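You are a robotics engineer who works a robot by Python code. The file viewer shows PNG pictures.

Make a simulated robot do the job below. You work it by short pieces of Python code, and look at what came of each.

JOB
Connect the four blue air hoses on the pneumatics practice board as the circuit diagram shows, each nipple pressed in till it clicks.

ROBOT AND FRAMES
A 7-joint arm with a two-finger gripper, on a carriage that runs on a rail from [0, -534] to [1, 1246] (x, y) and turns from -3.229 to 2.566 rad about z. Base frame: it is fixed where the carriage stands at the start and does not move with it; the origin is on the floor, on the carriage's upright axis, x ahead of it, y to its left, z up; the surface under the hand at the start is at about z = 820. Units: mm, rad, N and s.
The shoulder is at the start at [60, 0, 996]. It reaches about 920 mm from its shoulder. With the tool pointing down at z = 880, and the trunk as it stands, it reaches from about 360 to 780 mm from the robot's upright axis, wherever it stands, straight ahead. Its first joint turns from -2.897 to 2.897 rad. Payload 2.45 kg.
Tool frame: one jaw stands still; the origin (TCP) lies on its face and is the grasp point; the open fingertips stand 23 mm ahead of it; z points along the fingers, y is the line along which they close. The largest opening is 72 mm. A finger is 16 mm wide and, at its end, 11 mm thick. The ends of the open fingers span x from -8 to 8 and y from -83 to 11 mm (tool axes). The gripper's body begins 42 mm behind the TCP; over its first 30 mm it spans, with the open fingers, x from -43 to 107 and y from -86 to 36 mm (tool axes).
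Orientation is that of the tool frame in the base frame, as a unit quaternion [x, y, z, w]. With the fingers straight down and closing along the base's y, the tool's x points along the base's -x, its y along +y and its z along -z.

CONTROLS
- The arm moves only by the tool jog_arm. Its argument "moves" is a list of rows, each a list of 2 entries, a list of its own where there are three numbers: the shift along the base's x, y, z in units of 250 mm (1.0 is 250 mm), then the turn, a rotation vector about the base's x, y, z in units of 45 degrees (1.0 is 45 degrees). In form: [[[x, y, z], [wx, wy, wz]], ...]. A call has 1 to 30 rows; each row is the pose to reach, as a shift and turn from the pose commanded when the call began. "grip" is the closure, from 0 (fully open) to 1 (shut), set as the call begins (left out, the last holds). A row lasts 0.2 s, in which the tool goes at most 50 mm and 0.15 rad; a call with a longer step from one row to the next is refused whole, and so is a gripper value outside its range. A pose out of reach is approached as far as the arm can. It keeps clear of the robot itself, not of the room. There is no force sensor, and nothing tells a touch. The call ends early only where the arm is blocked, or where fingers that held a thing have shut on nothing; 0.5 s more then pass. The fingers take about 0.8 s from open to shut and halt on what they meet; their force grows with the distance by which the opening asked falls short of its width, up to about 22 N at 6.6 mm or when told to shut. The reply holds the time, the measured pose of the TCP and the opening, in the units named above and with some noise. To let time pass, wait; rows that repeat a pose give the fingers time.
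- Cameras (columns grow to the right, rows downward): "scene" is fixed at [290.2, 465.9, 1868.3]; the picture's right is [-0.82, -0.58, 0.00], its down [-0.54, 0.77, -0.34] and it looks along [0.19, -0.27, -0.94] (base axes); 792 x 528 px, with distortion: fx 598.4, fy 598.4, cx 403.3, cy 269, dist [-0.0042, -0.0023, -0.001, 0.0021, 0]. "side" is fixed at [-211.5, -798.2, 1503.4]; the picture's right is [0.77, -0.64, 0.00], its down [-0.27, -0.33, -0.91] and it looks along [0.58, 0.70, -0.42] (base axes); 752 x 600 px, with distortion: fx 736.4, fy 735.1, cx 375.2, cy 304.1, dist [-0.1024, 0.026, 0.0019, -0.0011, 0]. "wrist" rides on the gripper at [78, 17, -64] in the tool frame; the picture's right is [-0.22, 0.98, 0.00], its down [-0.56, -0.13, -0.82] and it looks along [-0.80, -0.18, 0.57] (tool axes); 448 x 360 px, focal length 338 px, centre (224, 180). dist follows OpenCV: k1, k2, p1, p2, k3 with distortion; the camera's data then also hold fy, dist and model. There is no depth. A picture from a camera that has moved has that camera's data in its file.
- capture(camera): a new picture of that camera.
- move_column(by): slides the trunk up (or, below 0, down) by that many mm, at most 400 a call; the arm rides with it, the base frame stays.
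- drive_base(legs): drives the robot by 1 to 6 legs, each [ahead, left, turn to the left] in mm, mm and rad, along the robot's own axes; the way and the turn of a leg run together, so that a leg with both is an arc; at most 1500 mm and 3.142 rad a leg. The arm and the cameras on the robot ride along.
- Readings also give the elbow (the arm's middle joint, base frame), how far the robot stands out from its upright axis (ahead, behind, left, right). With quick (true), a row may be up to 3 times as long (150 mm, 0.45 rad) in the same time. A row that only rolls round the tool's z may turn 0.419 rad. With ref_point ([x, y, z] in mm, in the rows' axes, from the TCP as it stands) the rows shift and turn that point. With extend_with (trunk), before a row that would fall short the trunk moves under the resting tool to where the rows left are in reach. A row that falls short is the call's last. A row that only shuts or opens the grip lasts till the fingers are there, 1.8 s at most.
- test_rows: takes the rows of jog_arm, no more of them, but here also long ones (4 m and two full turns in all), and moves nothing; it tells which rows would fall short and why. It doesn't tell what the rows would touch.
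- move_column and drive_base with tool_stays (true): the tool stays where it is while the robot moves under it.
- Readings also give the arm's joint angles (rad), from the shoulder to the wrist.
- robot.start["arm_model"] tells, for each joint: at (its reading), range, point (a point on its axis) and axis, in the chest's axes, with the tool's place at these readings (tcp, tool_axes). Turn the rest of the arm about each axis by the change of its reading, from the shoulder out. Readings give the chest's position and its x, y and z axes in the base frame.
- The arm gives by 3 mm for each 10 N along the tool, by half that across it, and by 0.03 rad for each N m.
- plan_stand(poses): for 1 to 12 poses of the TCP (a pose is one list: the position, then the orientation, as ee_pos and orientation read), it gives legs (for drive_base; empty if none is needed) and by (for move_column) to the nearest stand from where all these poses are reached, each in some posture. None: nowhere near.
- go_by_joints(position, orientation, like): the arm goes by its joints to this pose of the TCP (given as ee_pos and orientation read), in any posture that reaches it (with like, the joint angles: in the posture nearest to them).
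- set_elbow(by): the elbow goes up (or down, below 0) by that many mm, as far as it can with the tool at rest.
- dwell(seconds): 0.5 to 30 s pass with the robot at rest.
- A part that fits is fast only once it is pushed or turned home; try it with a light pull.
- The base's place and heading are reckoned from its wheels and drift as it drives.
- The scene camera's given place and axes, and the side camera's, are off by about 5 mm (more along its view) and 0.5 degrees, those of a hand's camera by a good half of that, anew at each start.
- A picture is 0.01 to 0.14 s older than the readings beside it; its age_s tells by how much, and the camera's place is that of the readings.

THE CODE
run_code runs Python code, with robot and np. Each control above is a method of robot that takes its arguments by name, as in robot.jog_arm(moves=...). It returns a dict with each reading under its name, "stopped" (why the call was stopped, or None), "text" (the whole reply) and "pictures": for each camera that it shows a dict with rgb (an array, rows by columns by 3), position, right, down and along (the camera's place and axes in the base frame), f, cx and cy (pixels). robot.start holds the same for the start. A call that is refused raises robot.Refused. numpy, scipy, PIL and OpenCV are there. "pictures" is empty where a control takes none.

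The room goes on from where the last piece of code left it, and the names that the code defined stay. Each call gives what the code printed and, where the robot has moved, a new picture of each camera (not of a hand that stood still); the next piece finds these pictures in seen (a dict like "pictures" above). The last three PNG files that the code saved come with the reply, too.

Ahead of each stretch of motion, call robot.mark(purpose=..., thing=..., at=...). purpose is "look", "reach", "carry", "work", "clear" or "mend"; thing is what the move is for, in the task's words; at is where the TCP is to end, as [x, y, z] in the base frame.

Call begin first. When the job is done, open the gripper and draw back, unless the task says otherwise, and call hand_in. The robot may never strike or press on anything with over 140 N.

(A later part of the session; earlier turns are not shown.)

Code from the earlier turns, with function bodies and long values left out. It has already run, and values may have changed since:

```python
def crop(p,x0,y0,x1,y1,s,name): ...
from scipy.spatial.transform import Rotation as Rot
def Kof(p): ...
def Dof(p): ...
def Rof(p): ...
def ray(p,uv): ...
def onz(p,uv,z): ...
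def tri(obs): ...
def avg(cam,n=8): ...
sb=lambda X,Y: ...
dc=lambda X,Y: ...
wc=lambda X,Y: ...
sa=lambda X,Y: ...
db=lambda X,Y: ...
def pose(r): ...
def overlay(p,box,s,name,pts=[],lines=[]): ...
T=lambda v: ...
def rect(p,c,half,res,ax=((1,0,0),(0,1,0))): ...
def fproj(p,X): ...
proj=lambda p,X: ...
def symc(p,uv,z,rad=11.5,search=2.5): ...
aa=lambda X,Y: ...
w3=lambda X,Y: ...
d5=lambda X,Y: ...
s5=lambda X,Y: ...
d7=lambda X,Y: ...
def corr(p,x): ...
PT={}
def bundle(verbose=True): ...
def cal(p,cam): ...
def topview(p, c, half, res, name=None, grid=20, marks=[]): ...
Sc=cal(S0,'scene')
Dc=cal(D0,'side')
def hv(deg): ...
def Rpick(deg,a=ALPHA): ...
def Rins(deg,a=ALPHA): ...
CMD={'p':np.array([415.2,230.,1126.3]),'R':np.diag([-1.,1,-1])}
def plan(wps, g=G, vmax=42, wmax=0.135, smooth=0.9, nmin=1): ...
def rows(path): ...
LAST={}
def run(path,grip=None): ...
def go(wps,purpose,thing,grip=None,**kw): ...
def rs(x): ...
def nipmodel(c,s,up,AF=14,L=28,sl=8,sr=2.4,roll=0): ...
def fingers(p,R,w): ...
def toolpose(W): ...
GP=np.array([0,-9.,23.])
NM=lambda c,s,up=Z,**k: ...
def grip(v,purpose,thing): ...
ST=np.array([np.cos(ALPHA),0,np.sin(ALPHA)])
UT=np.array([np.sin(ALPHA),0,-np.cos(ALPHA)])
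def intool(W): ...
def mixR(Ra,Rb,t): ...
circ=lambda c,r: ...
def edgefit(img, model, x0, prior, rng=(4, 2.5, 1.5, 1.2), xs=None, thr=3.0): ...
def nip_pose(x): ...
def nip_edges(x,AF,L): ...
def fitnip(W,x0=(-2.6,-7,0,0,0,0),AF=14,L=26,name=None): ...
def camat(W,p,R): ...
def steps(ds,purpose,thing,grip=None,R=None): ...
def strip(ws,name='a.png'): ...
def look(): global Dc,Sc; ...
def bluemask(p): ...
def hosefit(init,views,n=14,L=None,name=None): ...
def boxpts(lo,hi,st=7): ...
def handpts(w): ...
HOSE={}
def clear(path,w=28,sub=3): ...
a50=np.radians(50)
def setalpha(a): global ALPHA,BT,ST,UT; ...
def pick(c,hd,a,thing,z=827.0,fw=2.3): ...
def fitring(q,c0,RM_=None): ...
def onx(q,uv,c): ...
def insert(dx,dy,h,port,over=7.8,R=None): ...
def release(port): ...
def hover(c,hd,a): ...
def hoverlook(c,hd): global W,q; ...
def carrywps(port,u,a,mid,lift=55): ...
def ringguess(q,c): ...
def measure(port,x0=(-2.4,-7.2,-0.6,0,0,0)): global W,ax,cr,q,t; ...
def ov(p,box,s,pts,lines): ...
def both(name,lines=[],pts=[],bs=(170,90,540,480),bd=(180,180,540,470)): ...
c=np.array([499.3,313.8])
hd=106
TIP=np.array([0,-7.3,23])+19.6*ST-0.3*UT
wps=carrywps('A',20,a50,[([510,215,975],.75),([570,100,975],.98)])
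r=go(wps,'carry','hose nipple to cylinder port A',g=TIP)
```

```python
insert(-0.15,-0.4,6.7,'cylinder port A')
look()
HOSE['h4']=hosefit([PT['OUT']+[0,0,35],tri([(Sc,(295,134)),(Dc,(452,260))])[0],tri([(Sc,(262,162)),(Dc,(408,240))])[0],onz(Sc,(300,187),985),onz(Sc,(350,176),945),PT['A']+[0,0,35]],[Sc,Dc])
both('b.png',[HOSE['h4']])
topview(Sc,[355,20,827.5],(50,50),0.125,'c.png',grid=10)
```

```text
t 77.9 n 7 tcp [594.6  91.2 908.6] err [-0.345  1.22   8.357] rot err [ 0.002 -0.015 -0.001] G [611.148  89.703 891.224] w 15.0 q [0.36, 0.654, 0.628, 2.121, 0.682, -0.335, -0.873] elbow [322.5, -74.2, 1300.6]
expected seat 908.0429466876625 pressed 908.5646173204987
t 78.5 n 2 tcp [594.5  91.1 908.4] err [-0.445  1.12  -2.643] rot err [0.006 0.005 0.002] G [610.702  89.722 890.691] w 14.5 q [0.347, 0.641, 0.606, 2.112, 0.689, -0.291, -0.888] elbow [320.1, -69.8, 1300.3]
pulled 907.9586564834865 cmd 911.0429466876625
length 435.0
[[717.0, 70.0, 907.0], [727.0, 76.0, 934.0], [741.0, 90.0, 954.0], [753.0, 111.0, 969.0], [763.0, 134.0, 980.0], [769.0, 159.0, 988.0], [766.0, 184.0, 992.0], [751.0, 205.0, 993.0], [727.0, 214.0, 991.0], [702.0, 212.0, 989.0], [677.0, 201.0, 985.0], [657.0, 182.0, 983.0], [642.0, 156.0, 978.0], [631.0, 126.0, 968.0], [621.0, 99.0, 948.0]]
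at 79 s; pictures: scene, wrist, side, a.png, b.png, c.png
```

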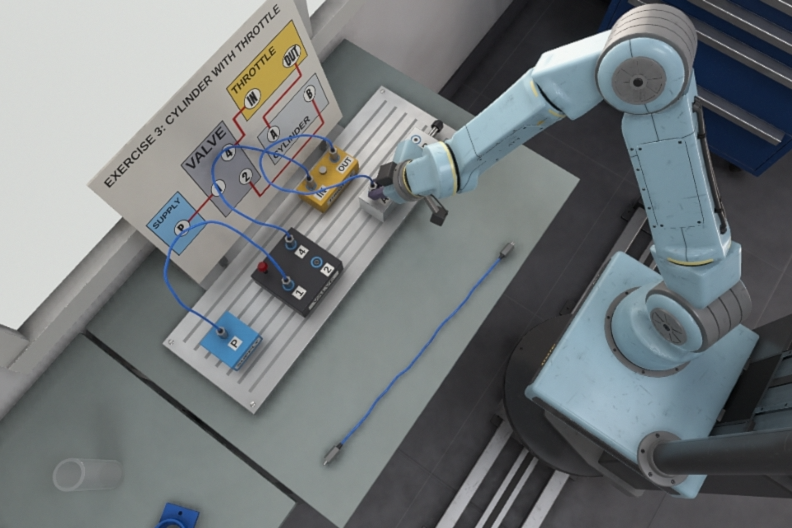

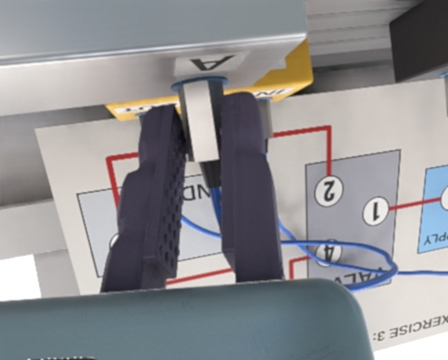

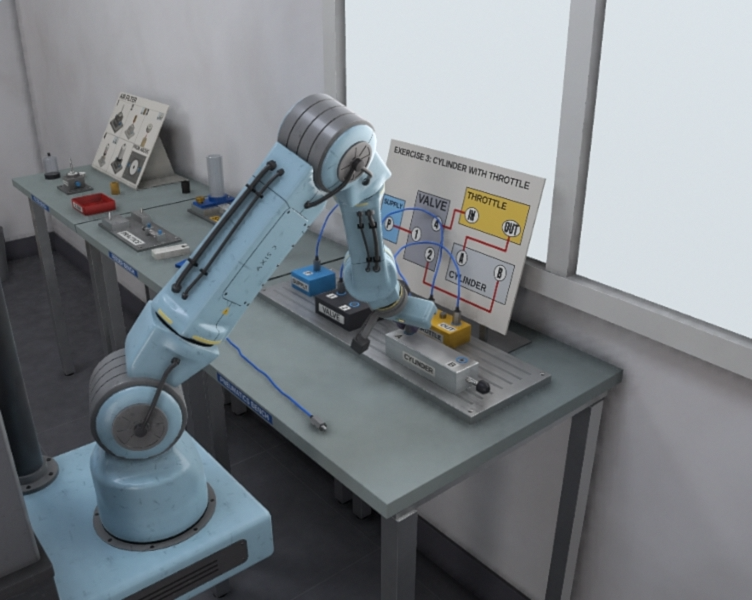

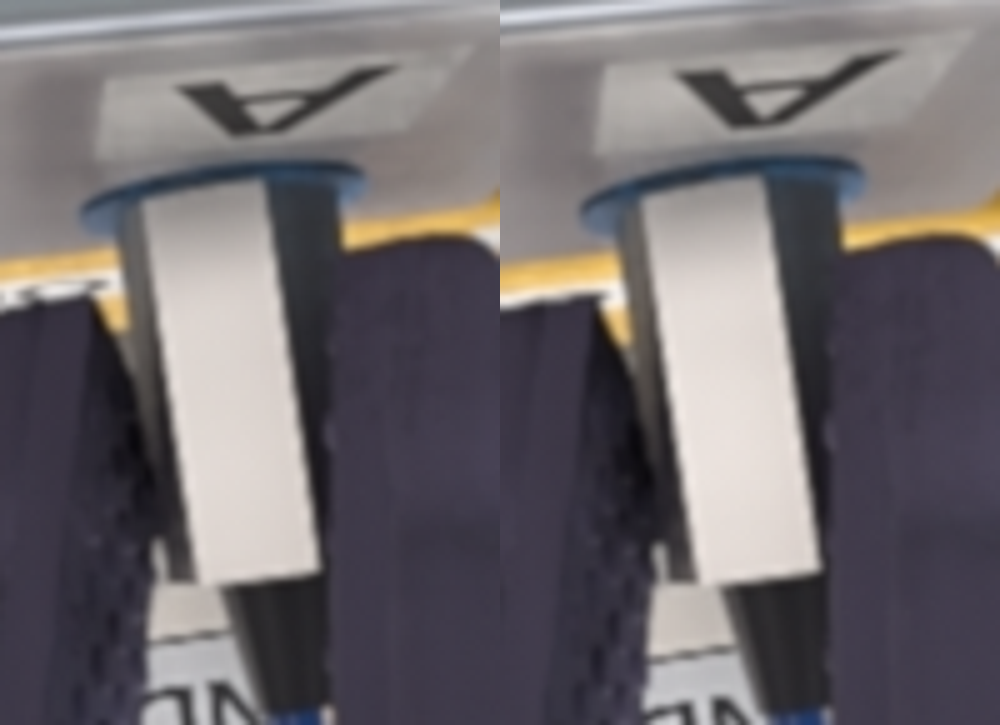

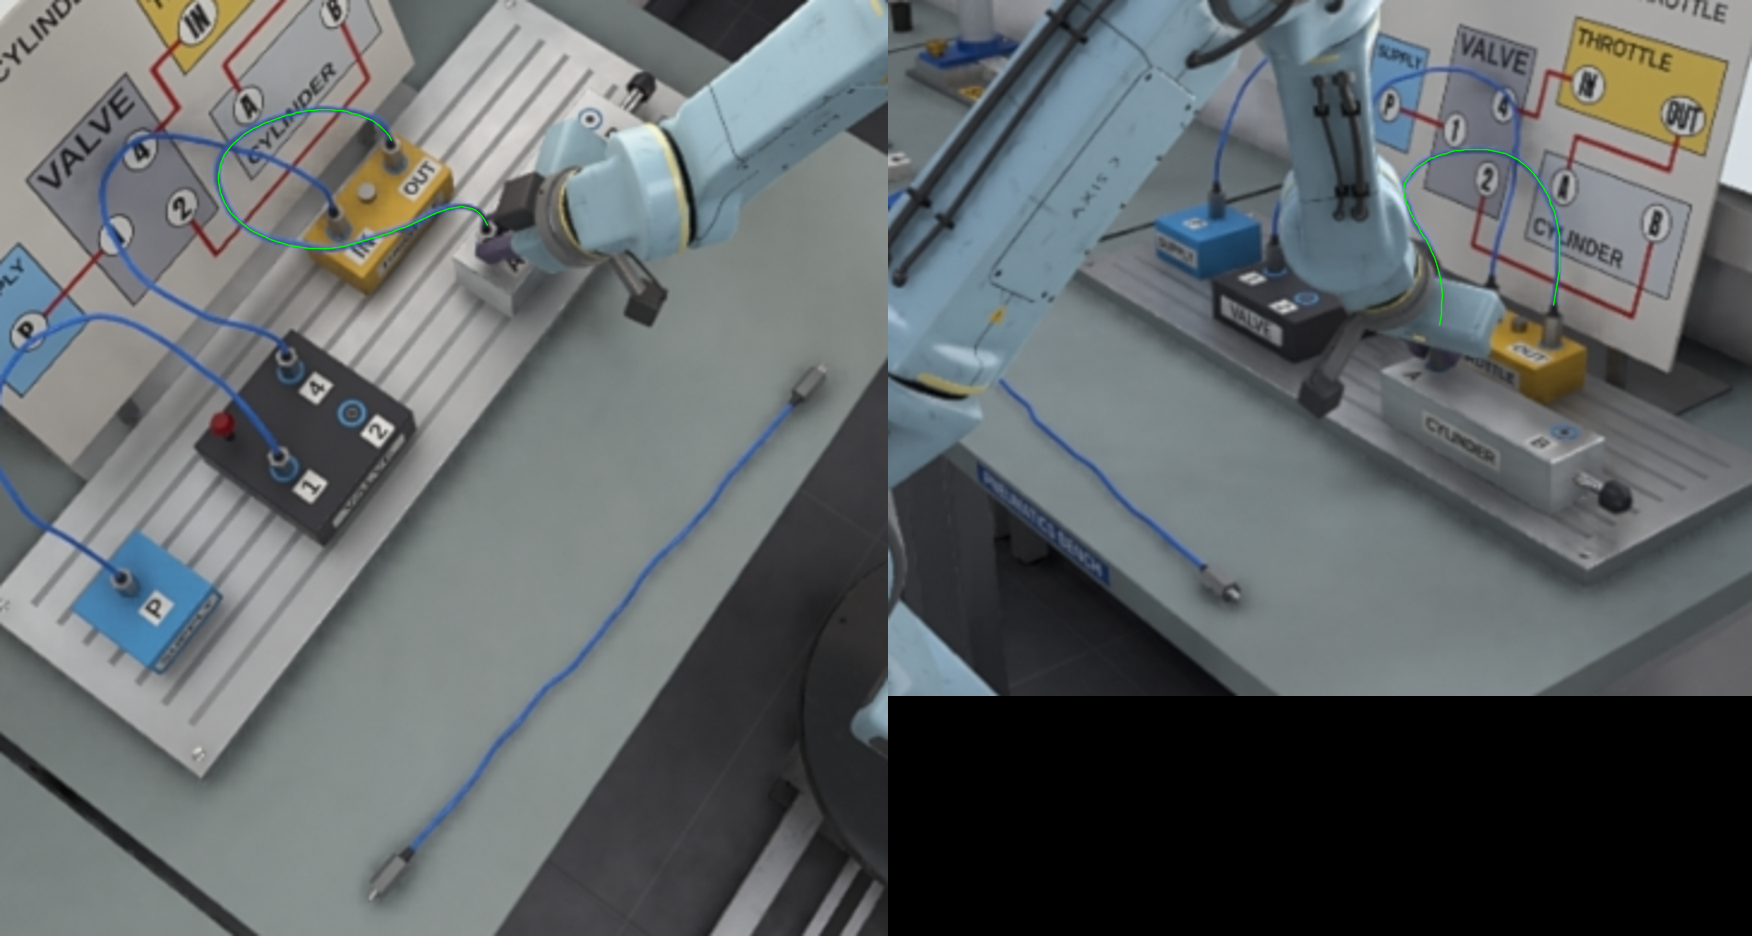

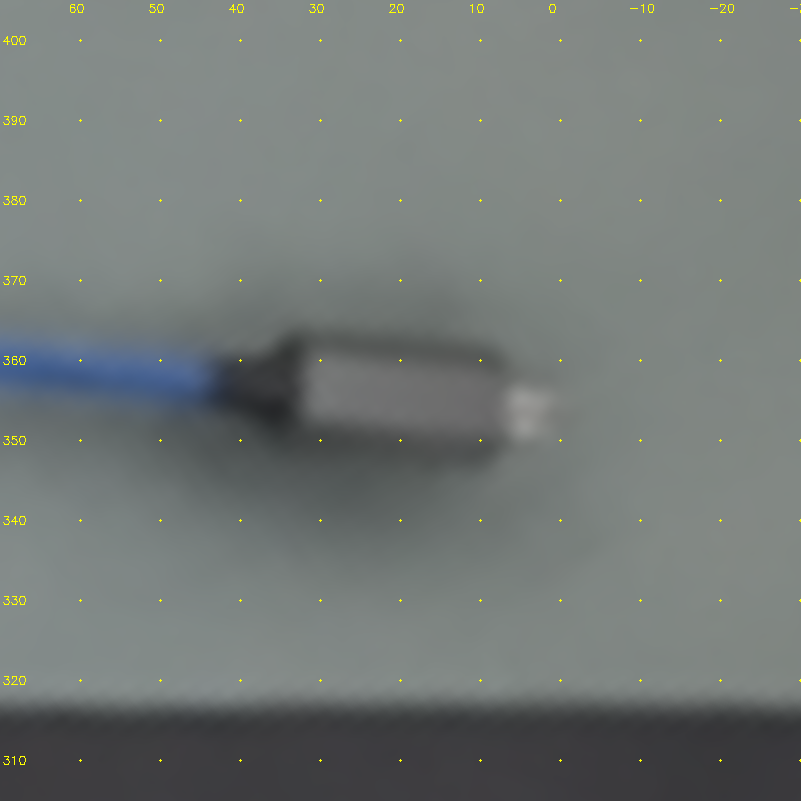

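```python
AM=robot.start['arm_model']
def fk(qv):
    R=np.eye(3);t=np.zeros(3);ax=[];pt=[]
    for i in range(7):
        a=np.array(AM['axis'][i]);p=np.array(AM['point'][i]);ax.append(R@a);pt.append(R@p+t)
        Ri=Rot.from_rotvec(a*(qv[i]-AM['at'][i])).as_matrix();t=t+R@(p-Ri@p);R=R@Ri
    P=R@np.array(AM['tcp'])+t;J=np.array([np.r_[np.cross(a,P-p)/300,a] for a,p in zip(ax,pt)]).T
    return P+[0,-.6,996.9],R@np.array(AM['tool_axes']).T,J
def simq(path,q0=None):
    qv=np.array(LAST['r']['joint angles'] if q0 is None else q0,float);out=[qv.copy()]
    for p,R in path:
        for it in range(25):
            P,Rr,J=fk(qv);e=np.r_[(p-P)/300,Rot.from_matrix(R@Rr.T).as_rotvec()]
            qv+=0.3*J.T@np.linalg.solve(J@J.T+1e-4*np.eye(6),e)
        out.append(qv.copy())
    return np.array(out)
print(fk(LAST['r']['joint angles'])[0])
c=np.array([354.8,21.3]);hd=-94.5
g0=CMD['p']+CMD['R']@GP;Ra=CMD['R'];Rb=Rpick(hd,a50)
wps=[(g0-Ra[:,2]*55+4*Ra[:,1],Ra),([480,50,945],mixR(Ra,Rb,.5)),([360,22,900],mixR(Ra,Rb,.98)),hover(c,hd,a50)]
path=plan(wps,g=GP);clear(path);print(robot.test_rows(moves=rows(path))['text']);print(simq(path)[::2].round(2))
```

```text
[594.621  89.506 909.993]
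16 rows; {'cyl/f': (13.3, 'fing', 0), 'h4/f': (7.9, 'fing', 0), 'table/f': (29.3, 'fing', 15)}
every row is in reach
[[ 0.35  0.64  0.61  2.11  0.69 -0.29 -0.89]
 [ 0.23  0.43  0.42  2.19  0.72 -0.07 -1.01]
 [-0.34  0.36 -0.23  2.17  0.45  0.26 -1.  ]
 [-0.61  0.36 -0.51  2.15  0.1   0.48 -0.9 ]
 [-0.76  0.38 -0.63  2.15 -0.17  0.66 -0.88]
 [-0.88  0.43 -0.7   2.19 -0.37  0.77 -0.89]
 [-0.99  0.49 -0.74  2.26 -0.53  0.84 -0.89]
 [-1.08  0.58 -0.75  2.34 -0.66  0.88 -0.89]
 [-1.1   0.76 -0.7   2.4  -0.66  0.76 -0.81]]
at 79 s; pictures: scene, wrist, side
```

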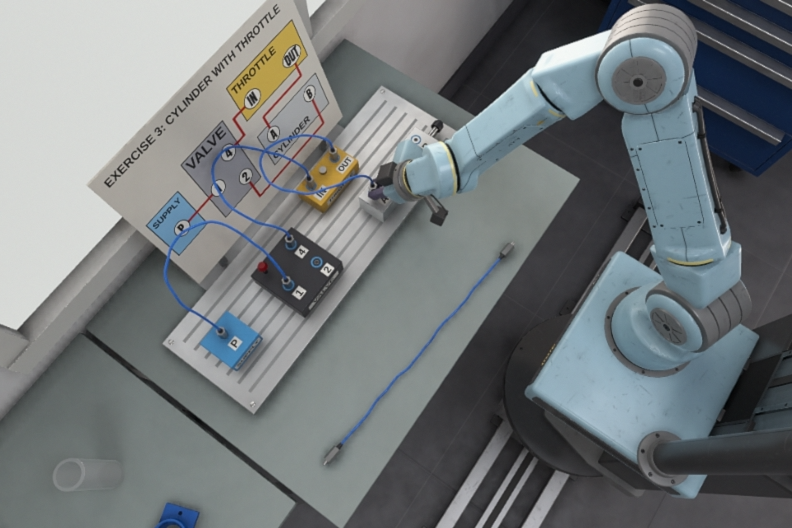

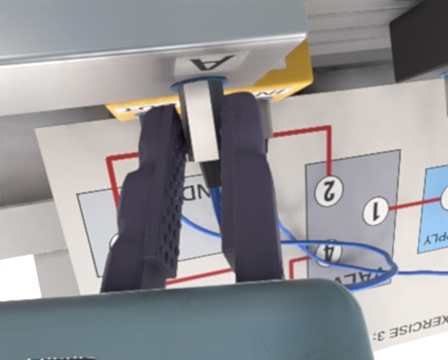

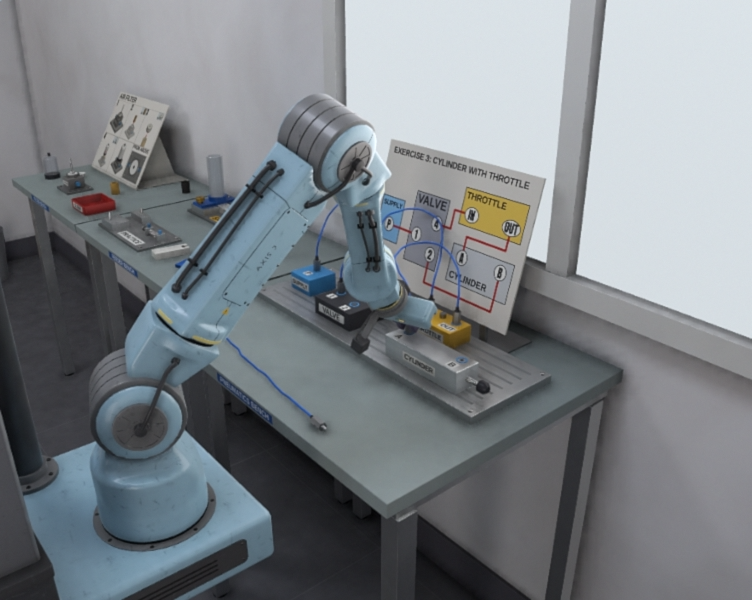

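```python
if release('cylinder port A'):
    r=go(wps,'reach','nipple of the hose for cylinder port B',g=GP,wmax=0.12)
    if r: hoverlook(c,hd)
```

```text
t 79.2 n 2 tcp [593.   91.1 910. ] err [-1.706  0.462  1.457] rot err [ 0.002 -0.002 -0.002] G [609.321  89.591 892.412] w 26.7 q [0.353, 0.644, 0.616, 2.115, 0.686, -0.309, -0.881] elbow [323.5, -72.9, 1300.9]
t 83.4 n 18 tcp [343.8  36.8 871.2] err [ 0.758 -0.792  1.016] rot err [ 0.    -0.005 -0.002] G [349.431  18.679 856.438] w 26.7 q [-1.031, 0.714, -0.604, 2.405, -0.766, 0.805, -0.714] elbow [224.0, 236.0, 1281.6]
[-0.617 -1.553  0.852]
at 83 s; pictures: scene, wrist, side, a.png
```

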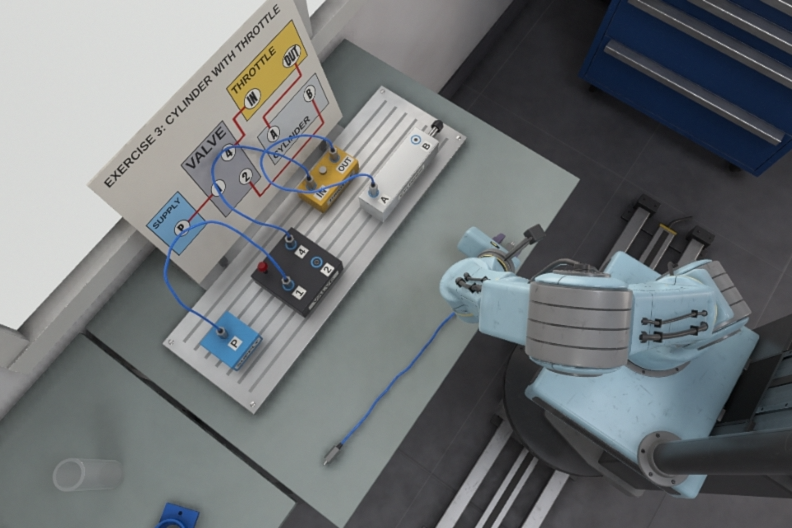

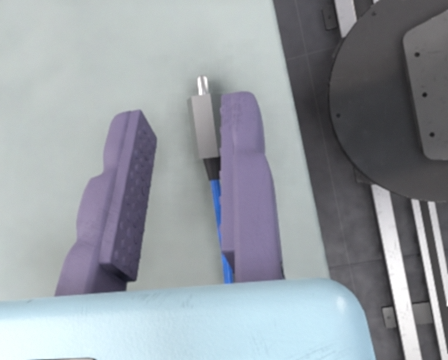

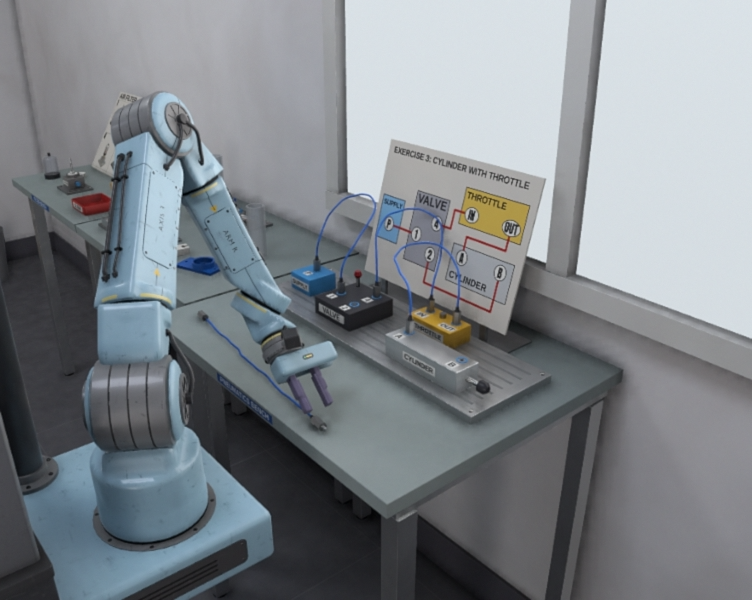

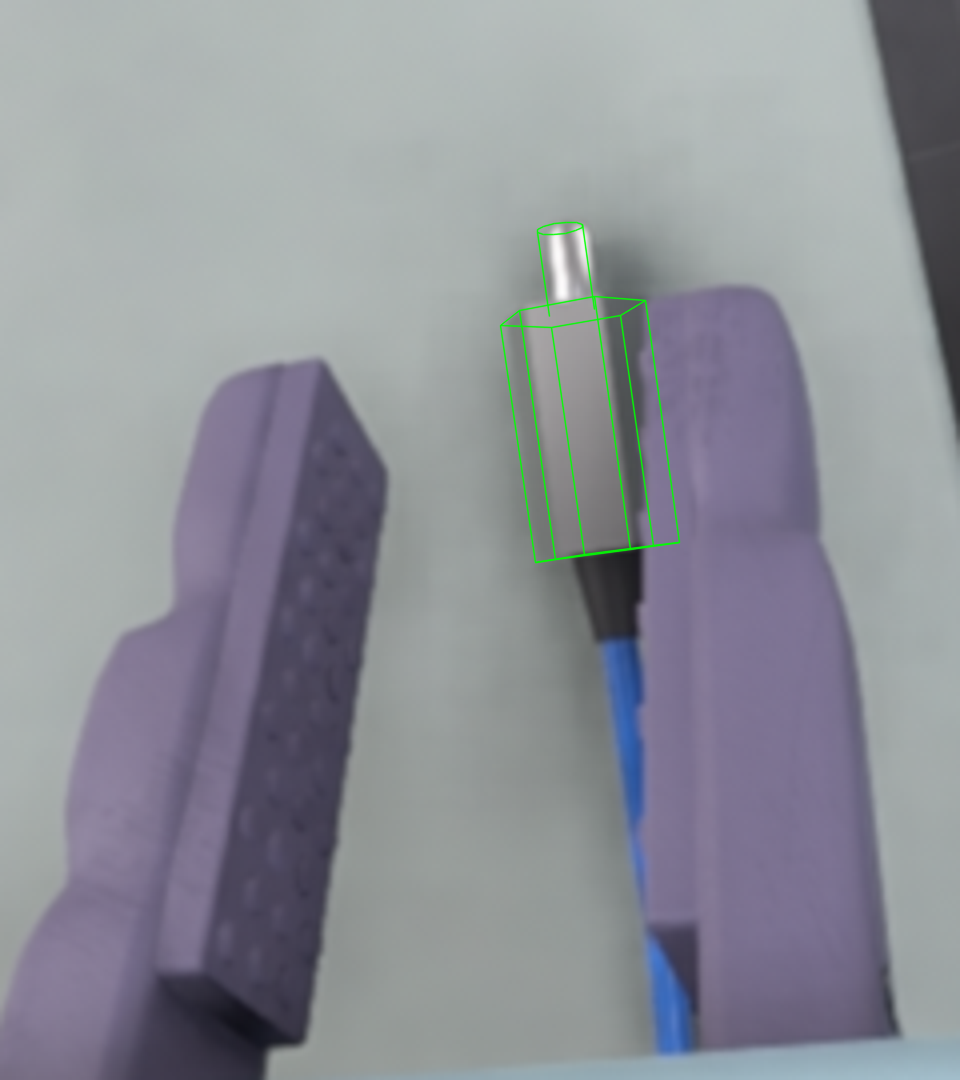

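```python
WA,t,ax=pick(c+[-0.6,0],-95,a50,'nipple of the hose for cylinder port B',z=827.0)
TIP=np.array([0,-7.3,23])+19.5*ST-0.3*UT
wps=carrywps('B',0,a50,[([480,-20,930],.6),([580,-45,940],.95)],lift=40)
path=plan(wps,g=TIP);clear(path,15);print(simq(path)[::2].round(2))
```

```text
t 84.1 n 2 tcp [346.6  37.8 842.6] err [0.031 0.455 0.816] rot err [-0.    -0.003 -0.002] G [352.039  19.623 827.835] w 26.7 q [-0.998, 0.799, -0.571, 2.386, -0.737, 0.735, -0.661] elbow [248.0, 251.1, 1257.4]
t 84.9 n 1 tcp [346.6  37.8 842.7] err [0.031 0.455 0.916] rot err [ 0.001 -0.004 -0.002] G [352.069  19.644 827.92 ] w 14.8 q [-0.998, 0.799, -0.571, 2.386, -0.737, 0.735, -0.661] elbow [248.0, 251.1, 1257.4]
nipple [-1.99  -7.201  0.043  0.008  0.018  0.017] sd [0.138 0.131 0.446 0.011 0.019 0.007] rms 0.37 68
17 rows; {'table/f': (8.2, 'fing', 0), 'cyl/f': (20.4, 'fing', 16)}
[[-1.    0.8  -0.57  2.39 -0.74  0.74 -0.66]
 [-0.98  0.63 -0.61  2.35 -0.72  0.84 -0.73]
 [-0.9   0.53 -0.64  2.3  -0.63  0.78 -0.69]
 [-0.81  0.45 -0.65  2.27 -0.52  0.69 -0.64]
 [-0.7   0.39 -0.63  2.23 -0.38  0.59 -0.6 ]
 [-0.58  0.34 -0.57  2.21 -0.19  0.47 -0.58]
 [-0.37  0.33 -0.43  2.19  0.06  0.31 -0.6 ]
 [-0.06  0.34 -0.14  2.16  0.33  0.13 -0.64]
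 [ 0.32  0.48  0.29  2.13  0.47 -0.18 -0.53]]
at 85 s; pictures: scene, wrist, side, a.png
```

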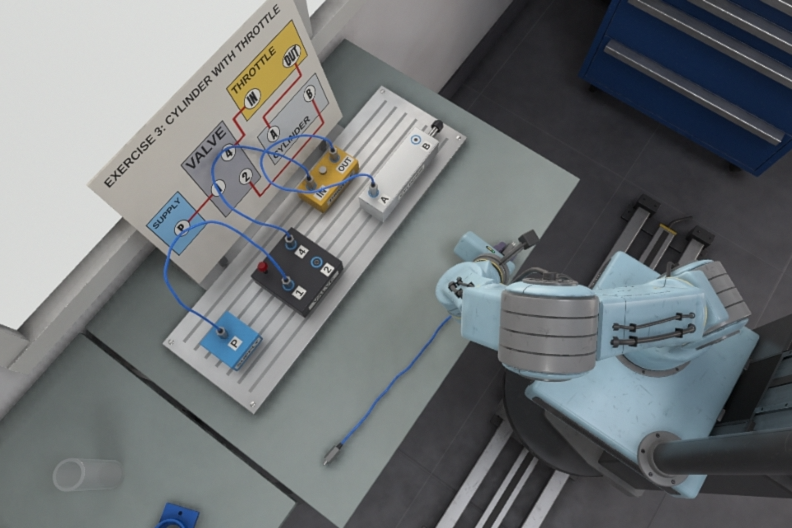

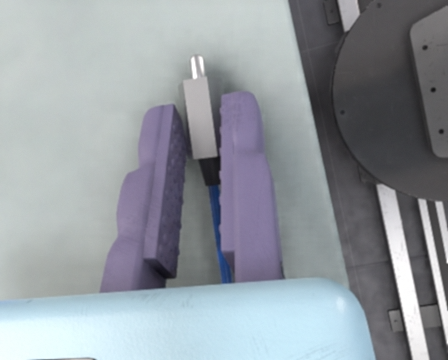

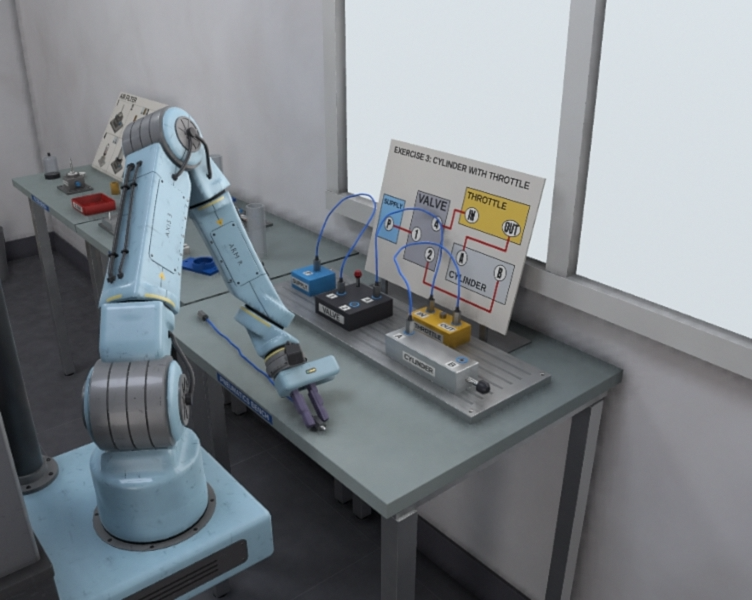

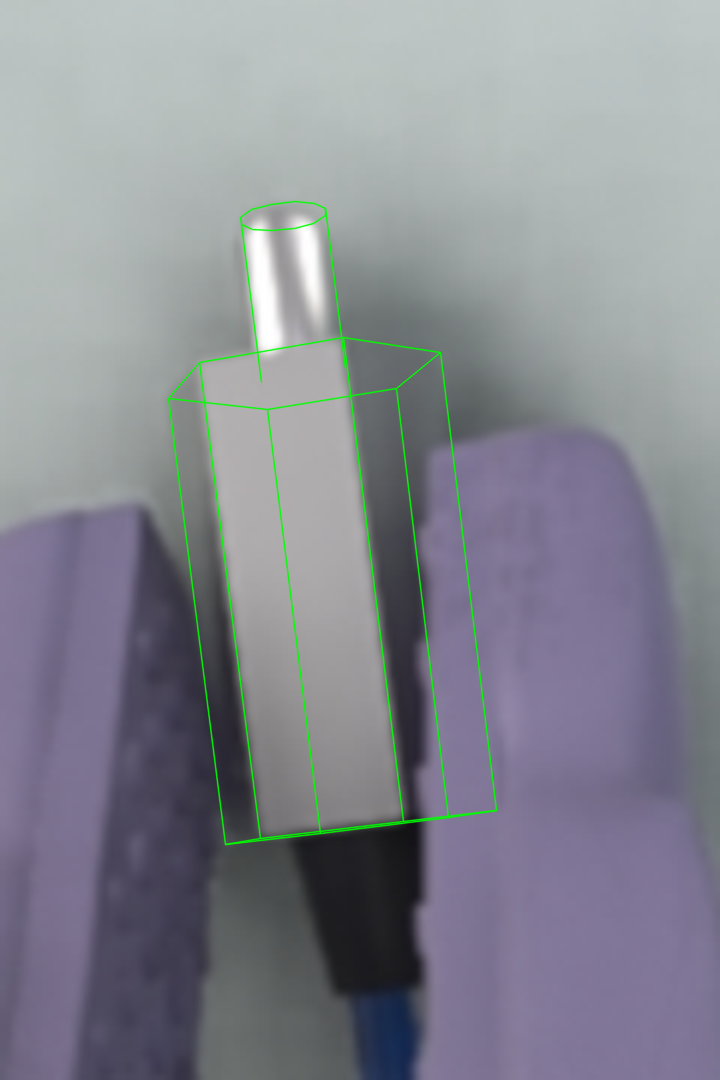

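```python
r=go(wps,'carry','hose nipple to cylinder port B',g=TIP)
if r: measure('B',(-2,-7.3,-0.3,0,0,0))
```

```text
t 89.0 n 17 tcp [596.9 -39.3 925.6] err [0.436 0.727 1.948] rot err [0.002 0.    0.001] G [611.685 -46.257 907.964] w 14.8 q [0.379, 0.543, 0.363, 2.126, 0.529, -0.257, -0.557] elbow [286.8, -77.1, 1325.0]
cam pose err [ 0.559  0.325 -0.624]
nipple [-1.964 -7.351 -0.269  0.005  0.014 -0.003] sd [0.14  0.117 0.415 0.008 0.019 0.006] rms 0.37 76
ring [610.129 -47.43  879.671   1.315] sd [0.392 0.089 0.139 0.04 ] rms 0.18 54
prior [611.549 -47.327 880.533] guess [611.12  -47.687 878.989] ring [610.129 -47.43  879.671] tip [611.833 -47.452 886.   ] body [611.517 -47.378 907.997] axis [ 0.014 -0.003 -1.   ] 
ring-tip [-1.704  0.022 -6.329] guess-body [ -0.397  -0.308 -29.009]
at 89 s; pictures: scene, wrist, side, a.png, b.png, c.png
```

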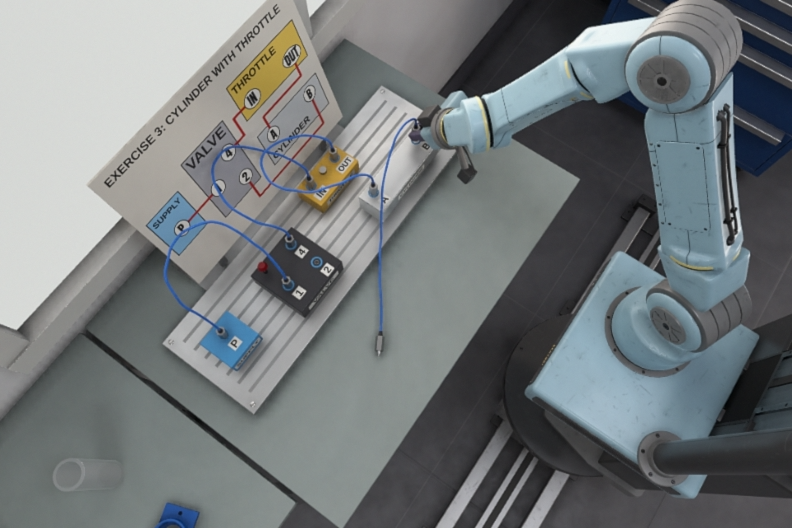

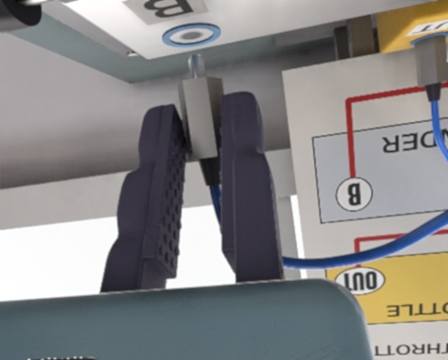

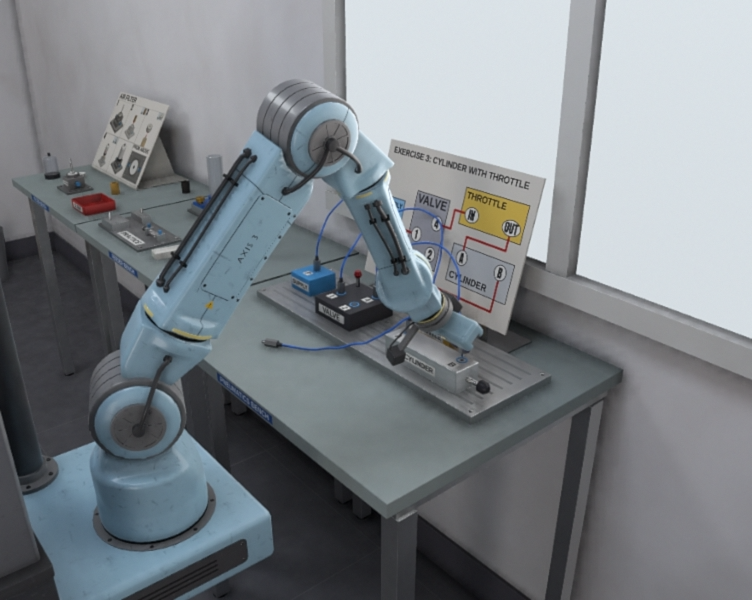

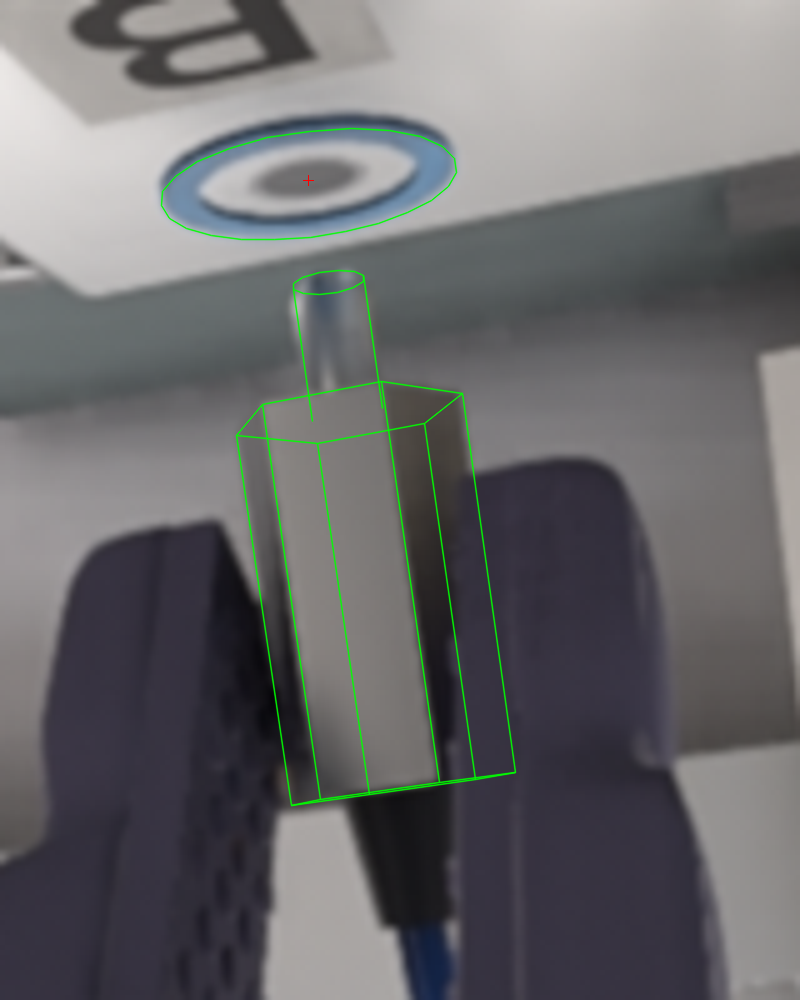

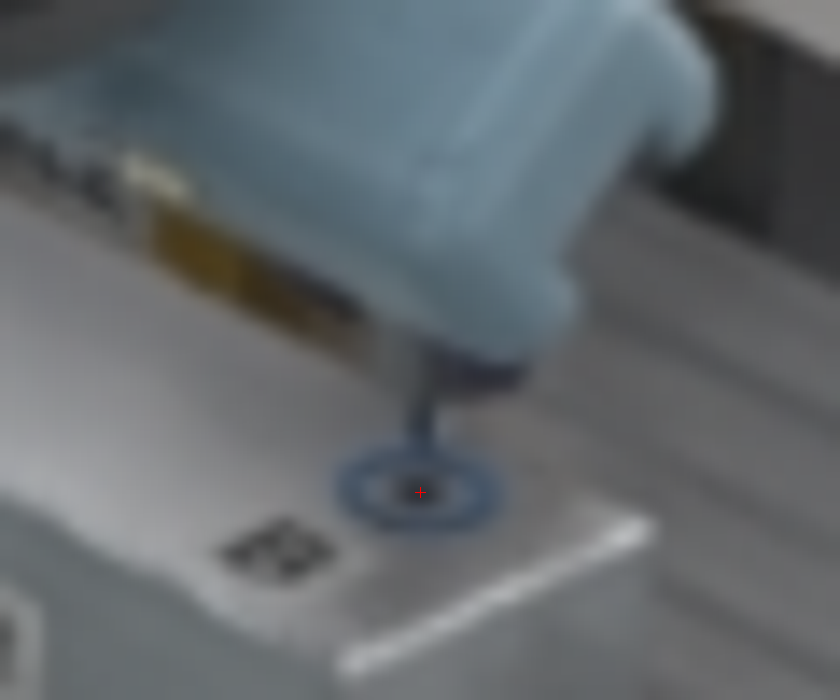

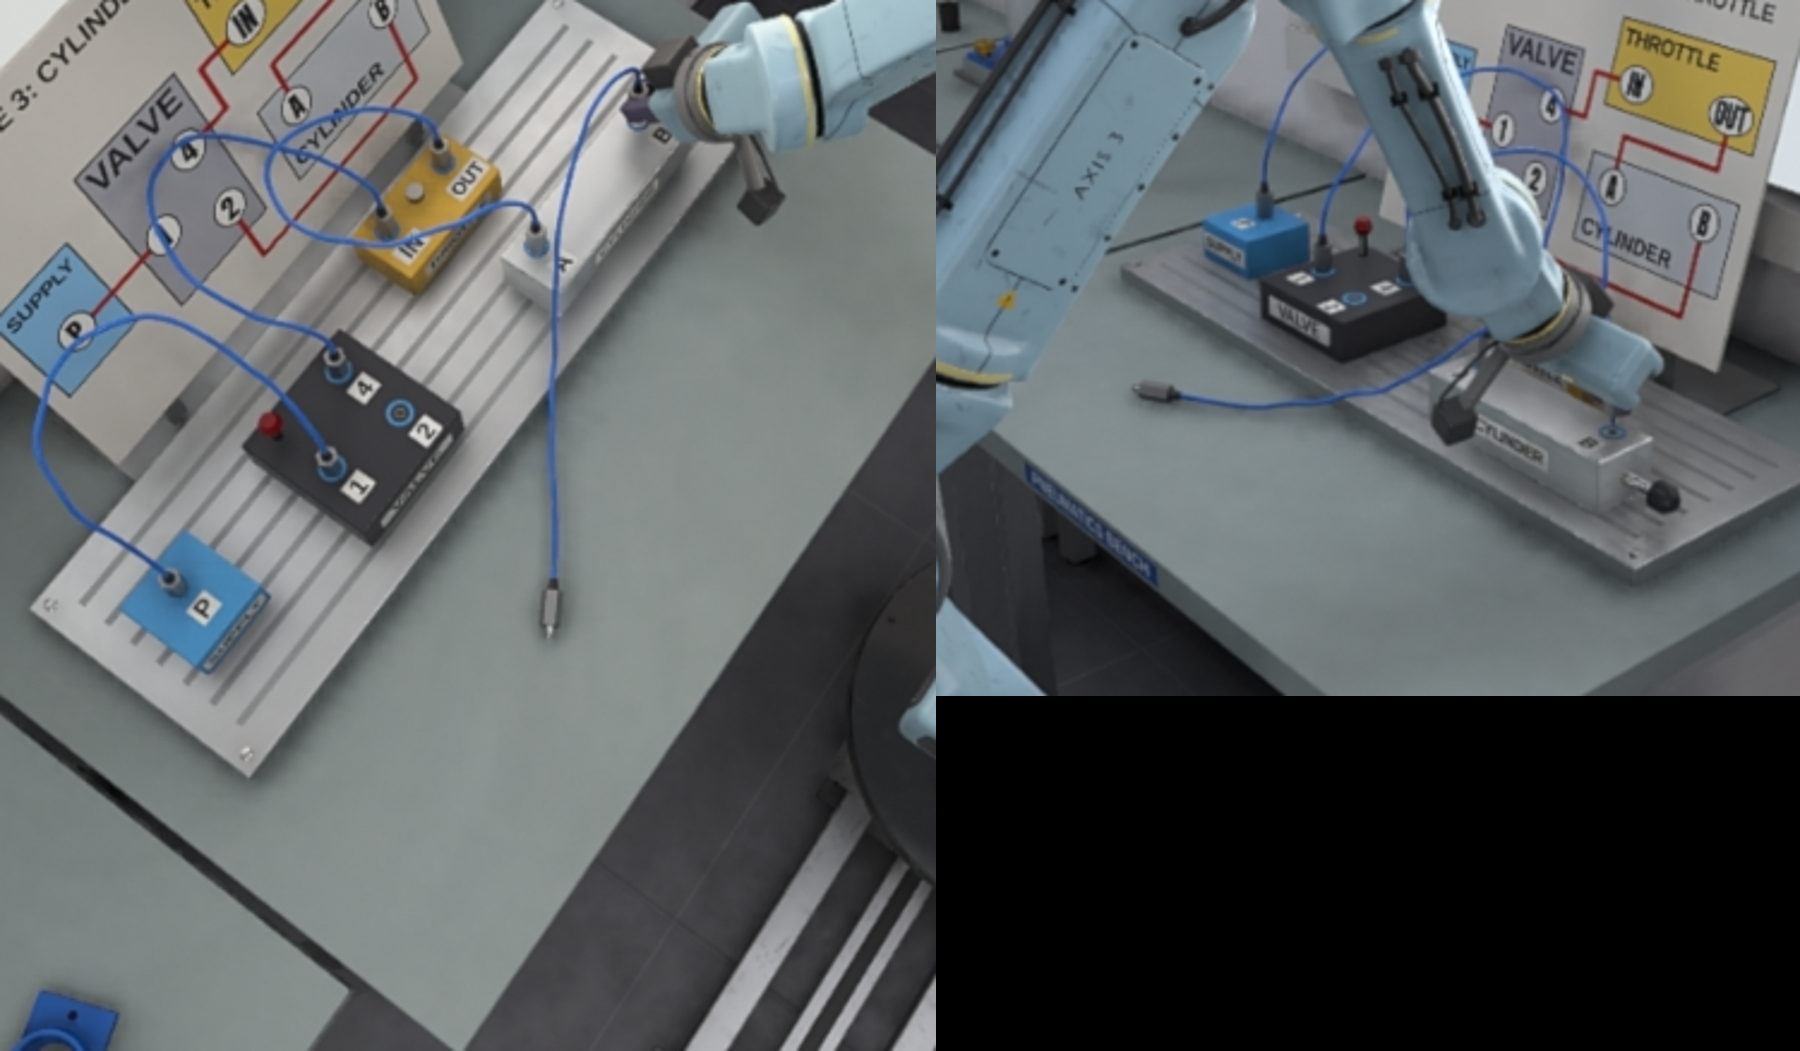

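```python
insert(-1.2,-0.05,6.4,'cylinder port B')
look()
HOSE['h1']=hosefit([PT['B']+[0,0,35],onz(Sc,(400,132),945),onz(Sc,(385,175),925),onz(Sc,(381,225),875),onz(Sc,(380,280),832),onz(Sc,(381,331),827)],[Sc,Dc])
both('b.png',[HOSE['h1']])
topview(Sc,[445,305,827.5],(50,50),0.125,'c.png',grid=10)
```

```text
t 90.5 n 7 tcp [595.8 -38.3 908.3] err [0.536 1.777 7.848] rot err [-0.004 -0.011  0.001] G [610.772 -45.37  890.869] w 14.8 q [0.398, 0.585, 0.391, 2.143, 0.511, -0.335, -0.52] elbow [298.9, -84.1, 1315.3]
expected seat 908.2524515299078 pressed 908.9972313178241
t 91.2 n 2 tcp [596.3 -38.5 908.7] err [ 1.036  1.577 -2.552] rot err [ 0.004  0.005 -0.001] G [610.998 -45.429 890.981] w 14.8 q [0.389, 0.576, 0.377, 2.136, 0.515, -0.298, -0.532] elbow [295.3, -81.2, 1315.6]
pulled 908.6216041517745 cmd 911.2524515299077
length 411.0
[[612.0, -47.0, 915.0], [627.0, 9.0, 924.0], [609.0, 60.0, 918.0], [594.0, 99.0, 898.0], [579.0, 125.0, 874.0], [563.0, 145.0, 855.0], [549.0, 166.0, 844.0], [536.0, 184.0, 837.0], [523.0, 199.0, 832.0], [512.0, 214.0, 828.0], [501.0, 226.0, 825.0], [491.0, 238.0, 824.0], [481.0, 250.0, 825.0], [472.0, 261.0, 826.0], [464.0, 273.0, 827.0]]
at 91 s; pictures: scene, wrist, side, a.png, b.png, c.png
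```

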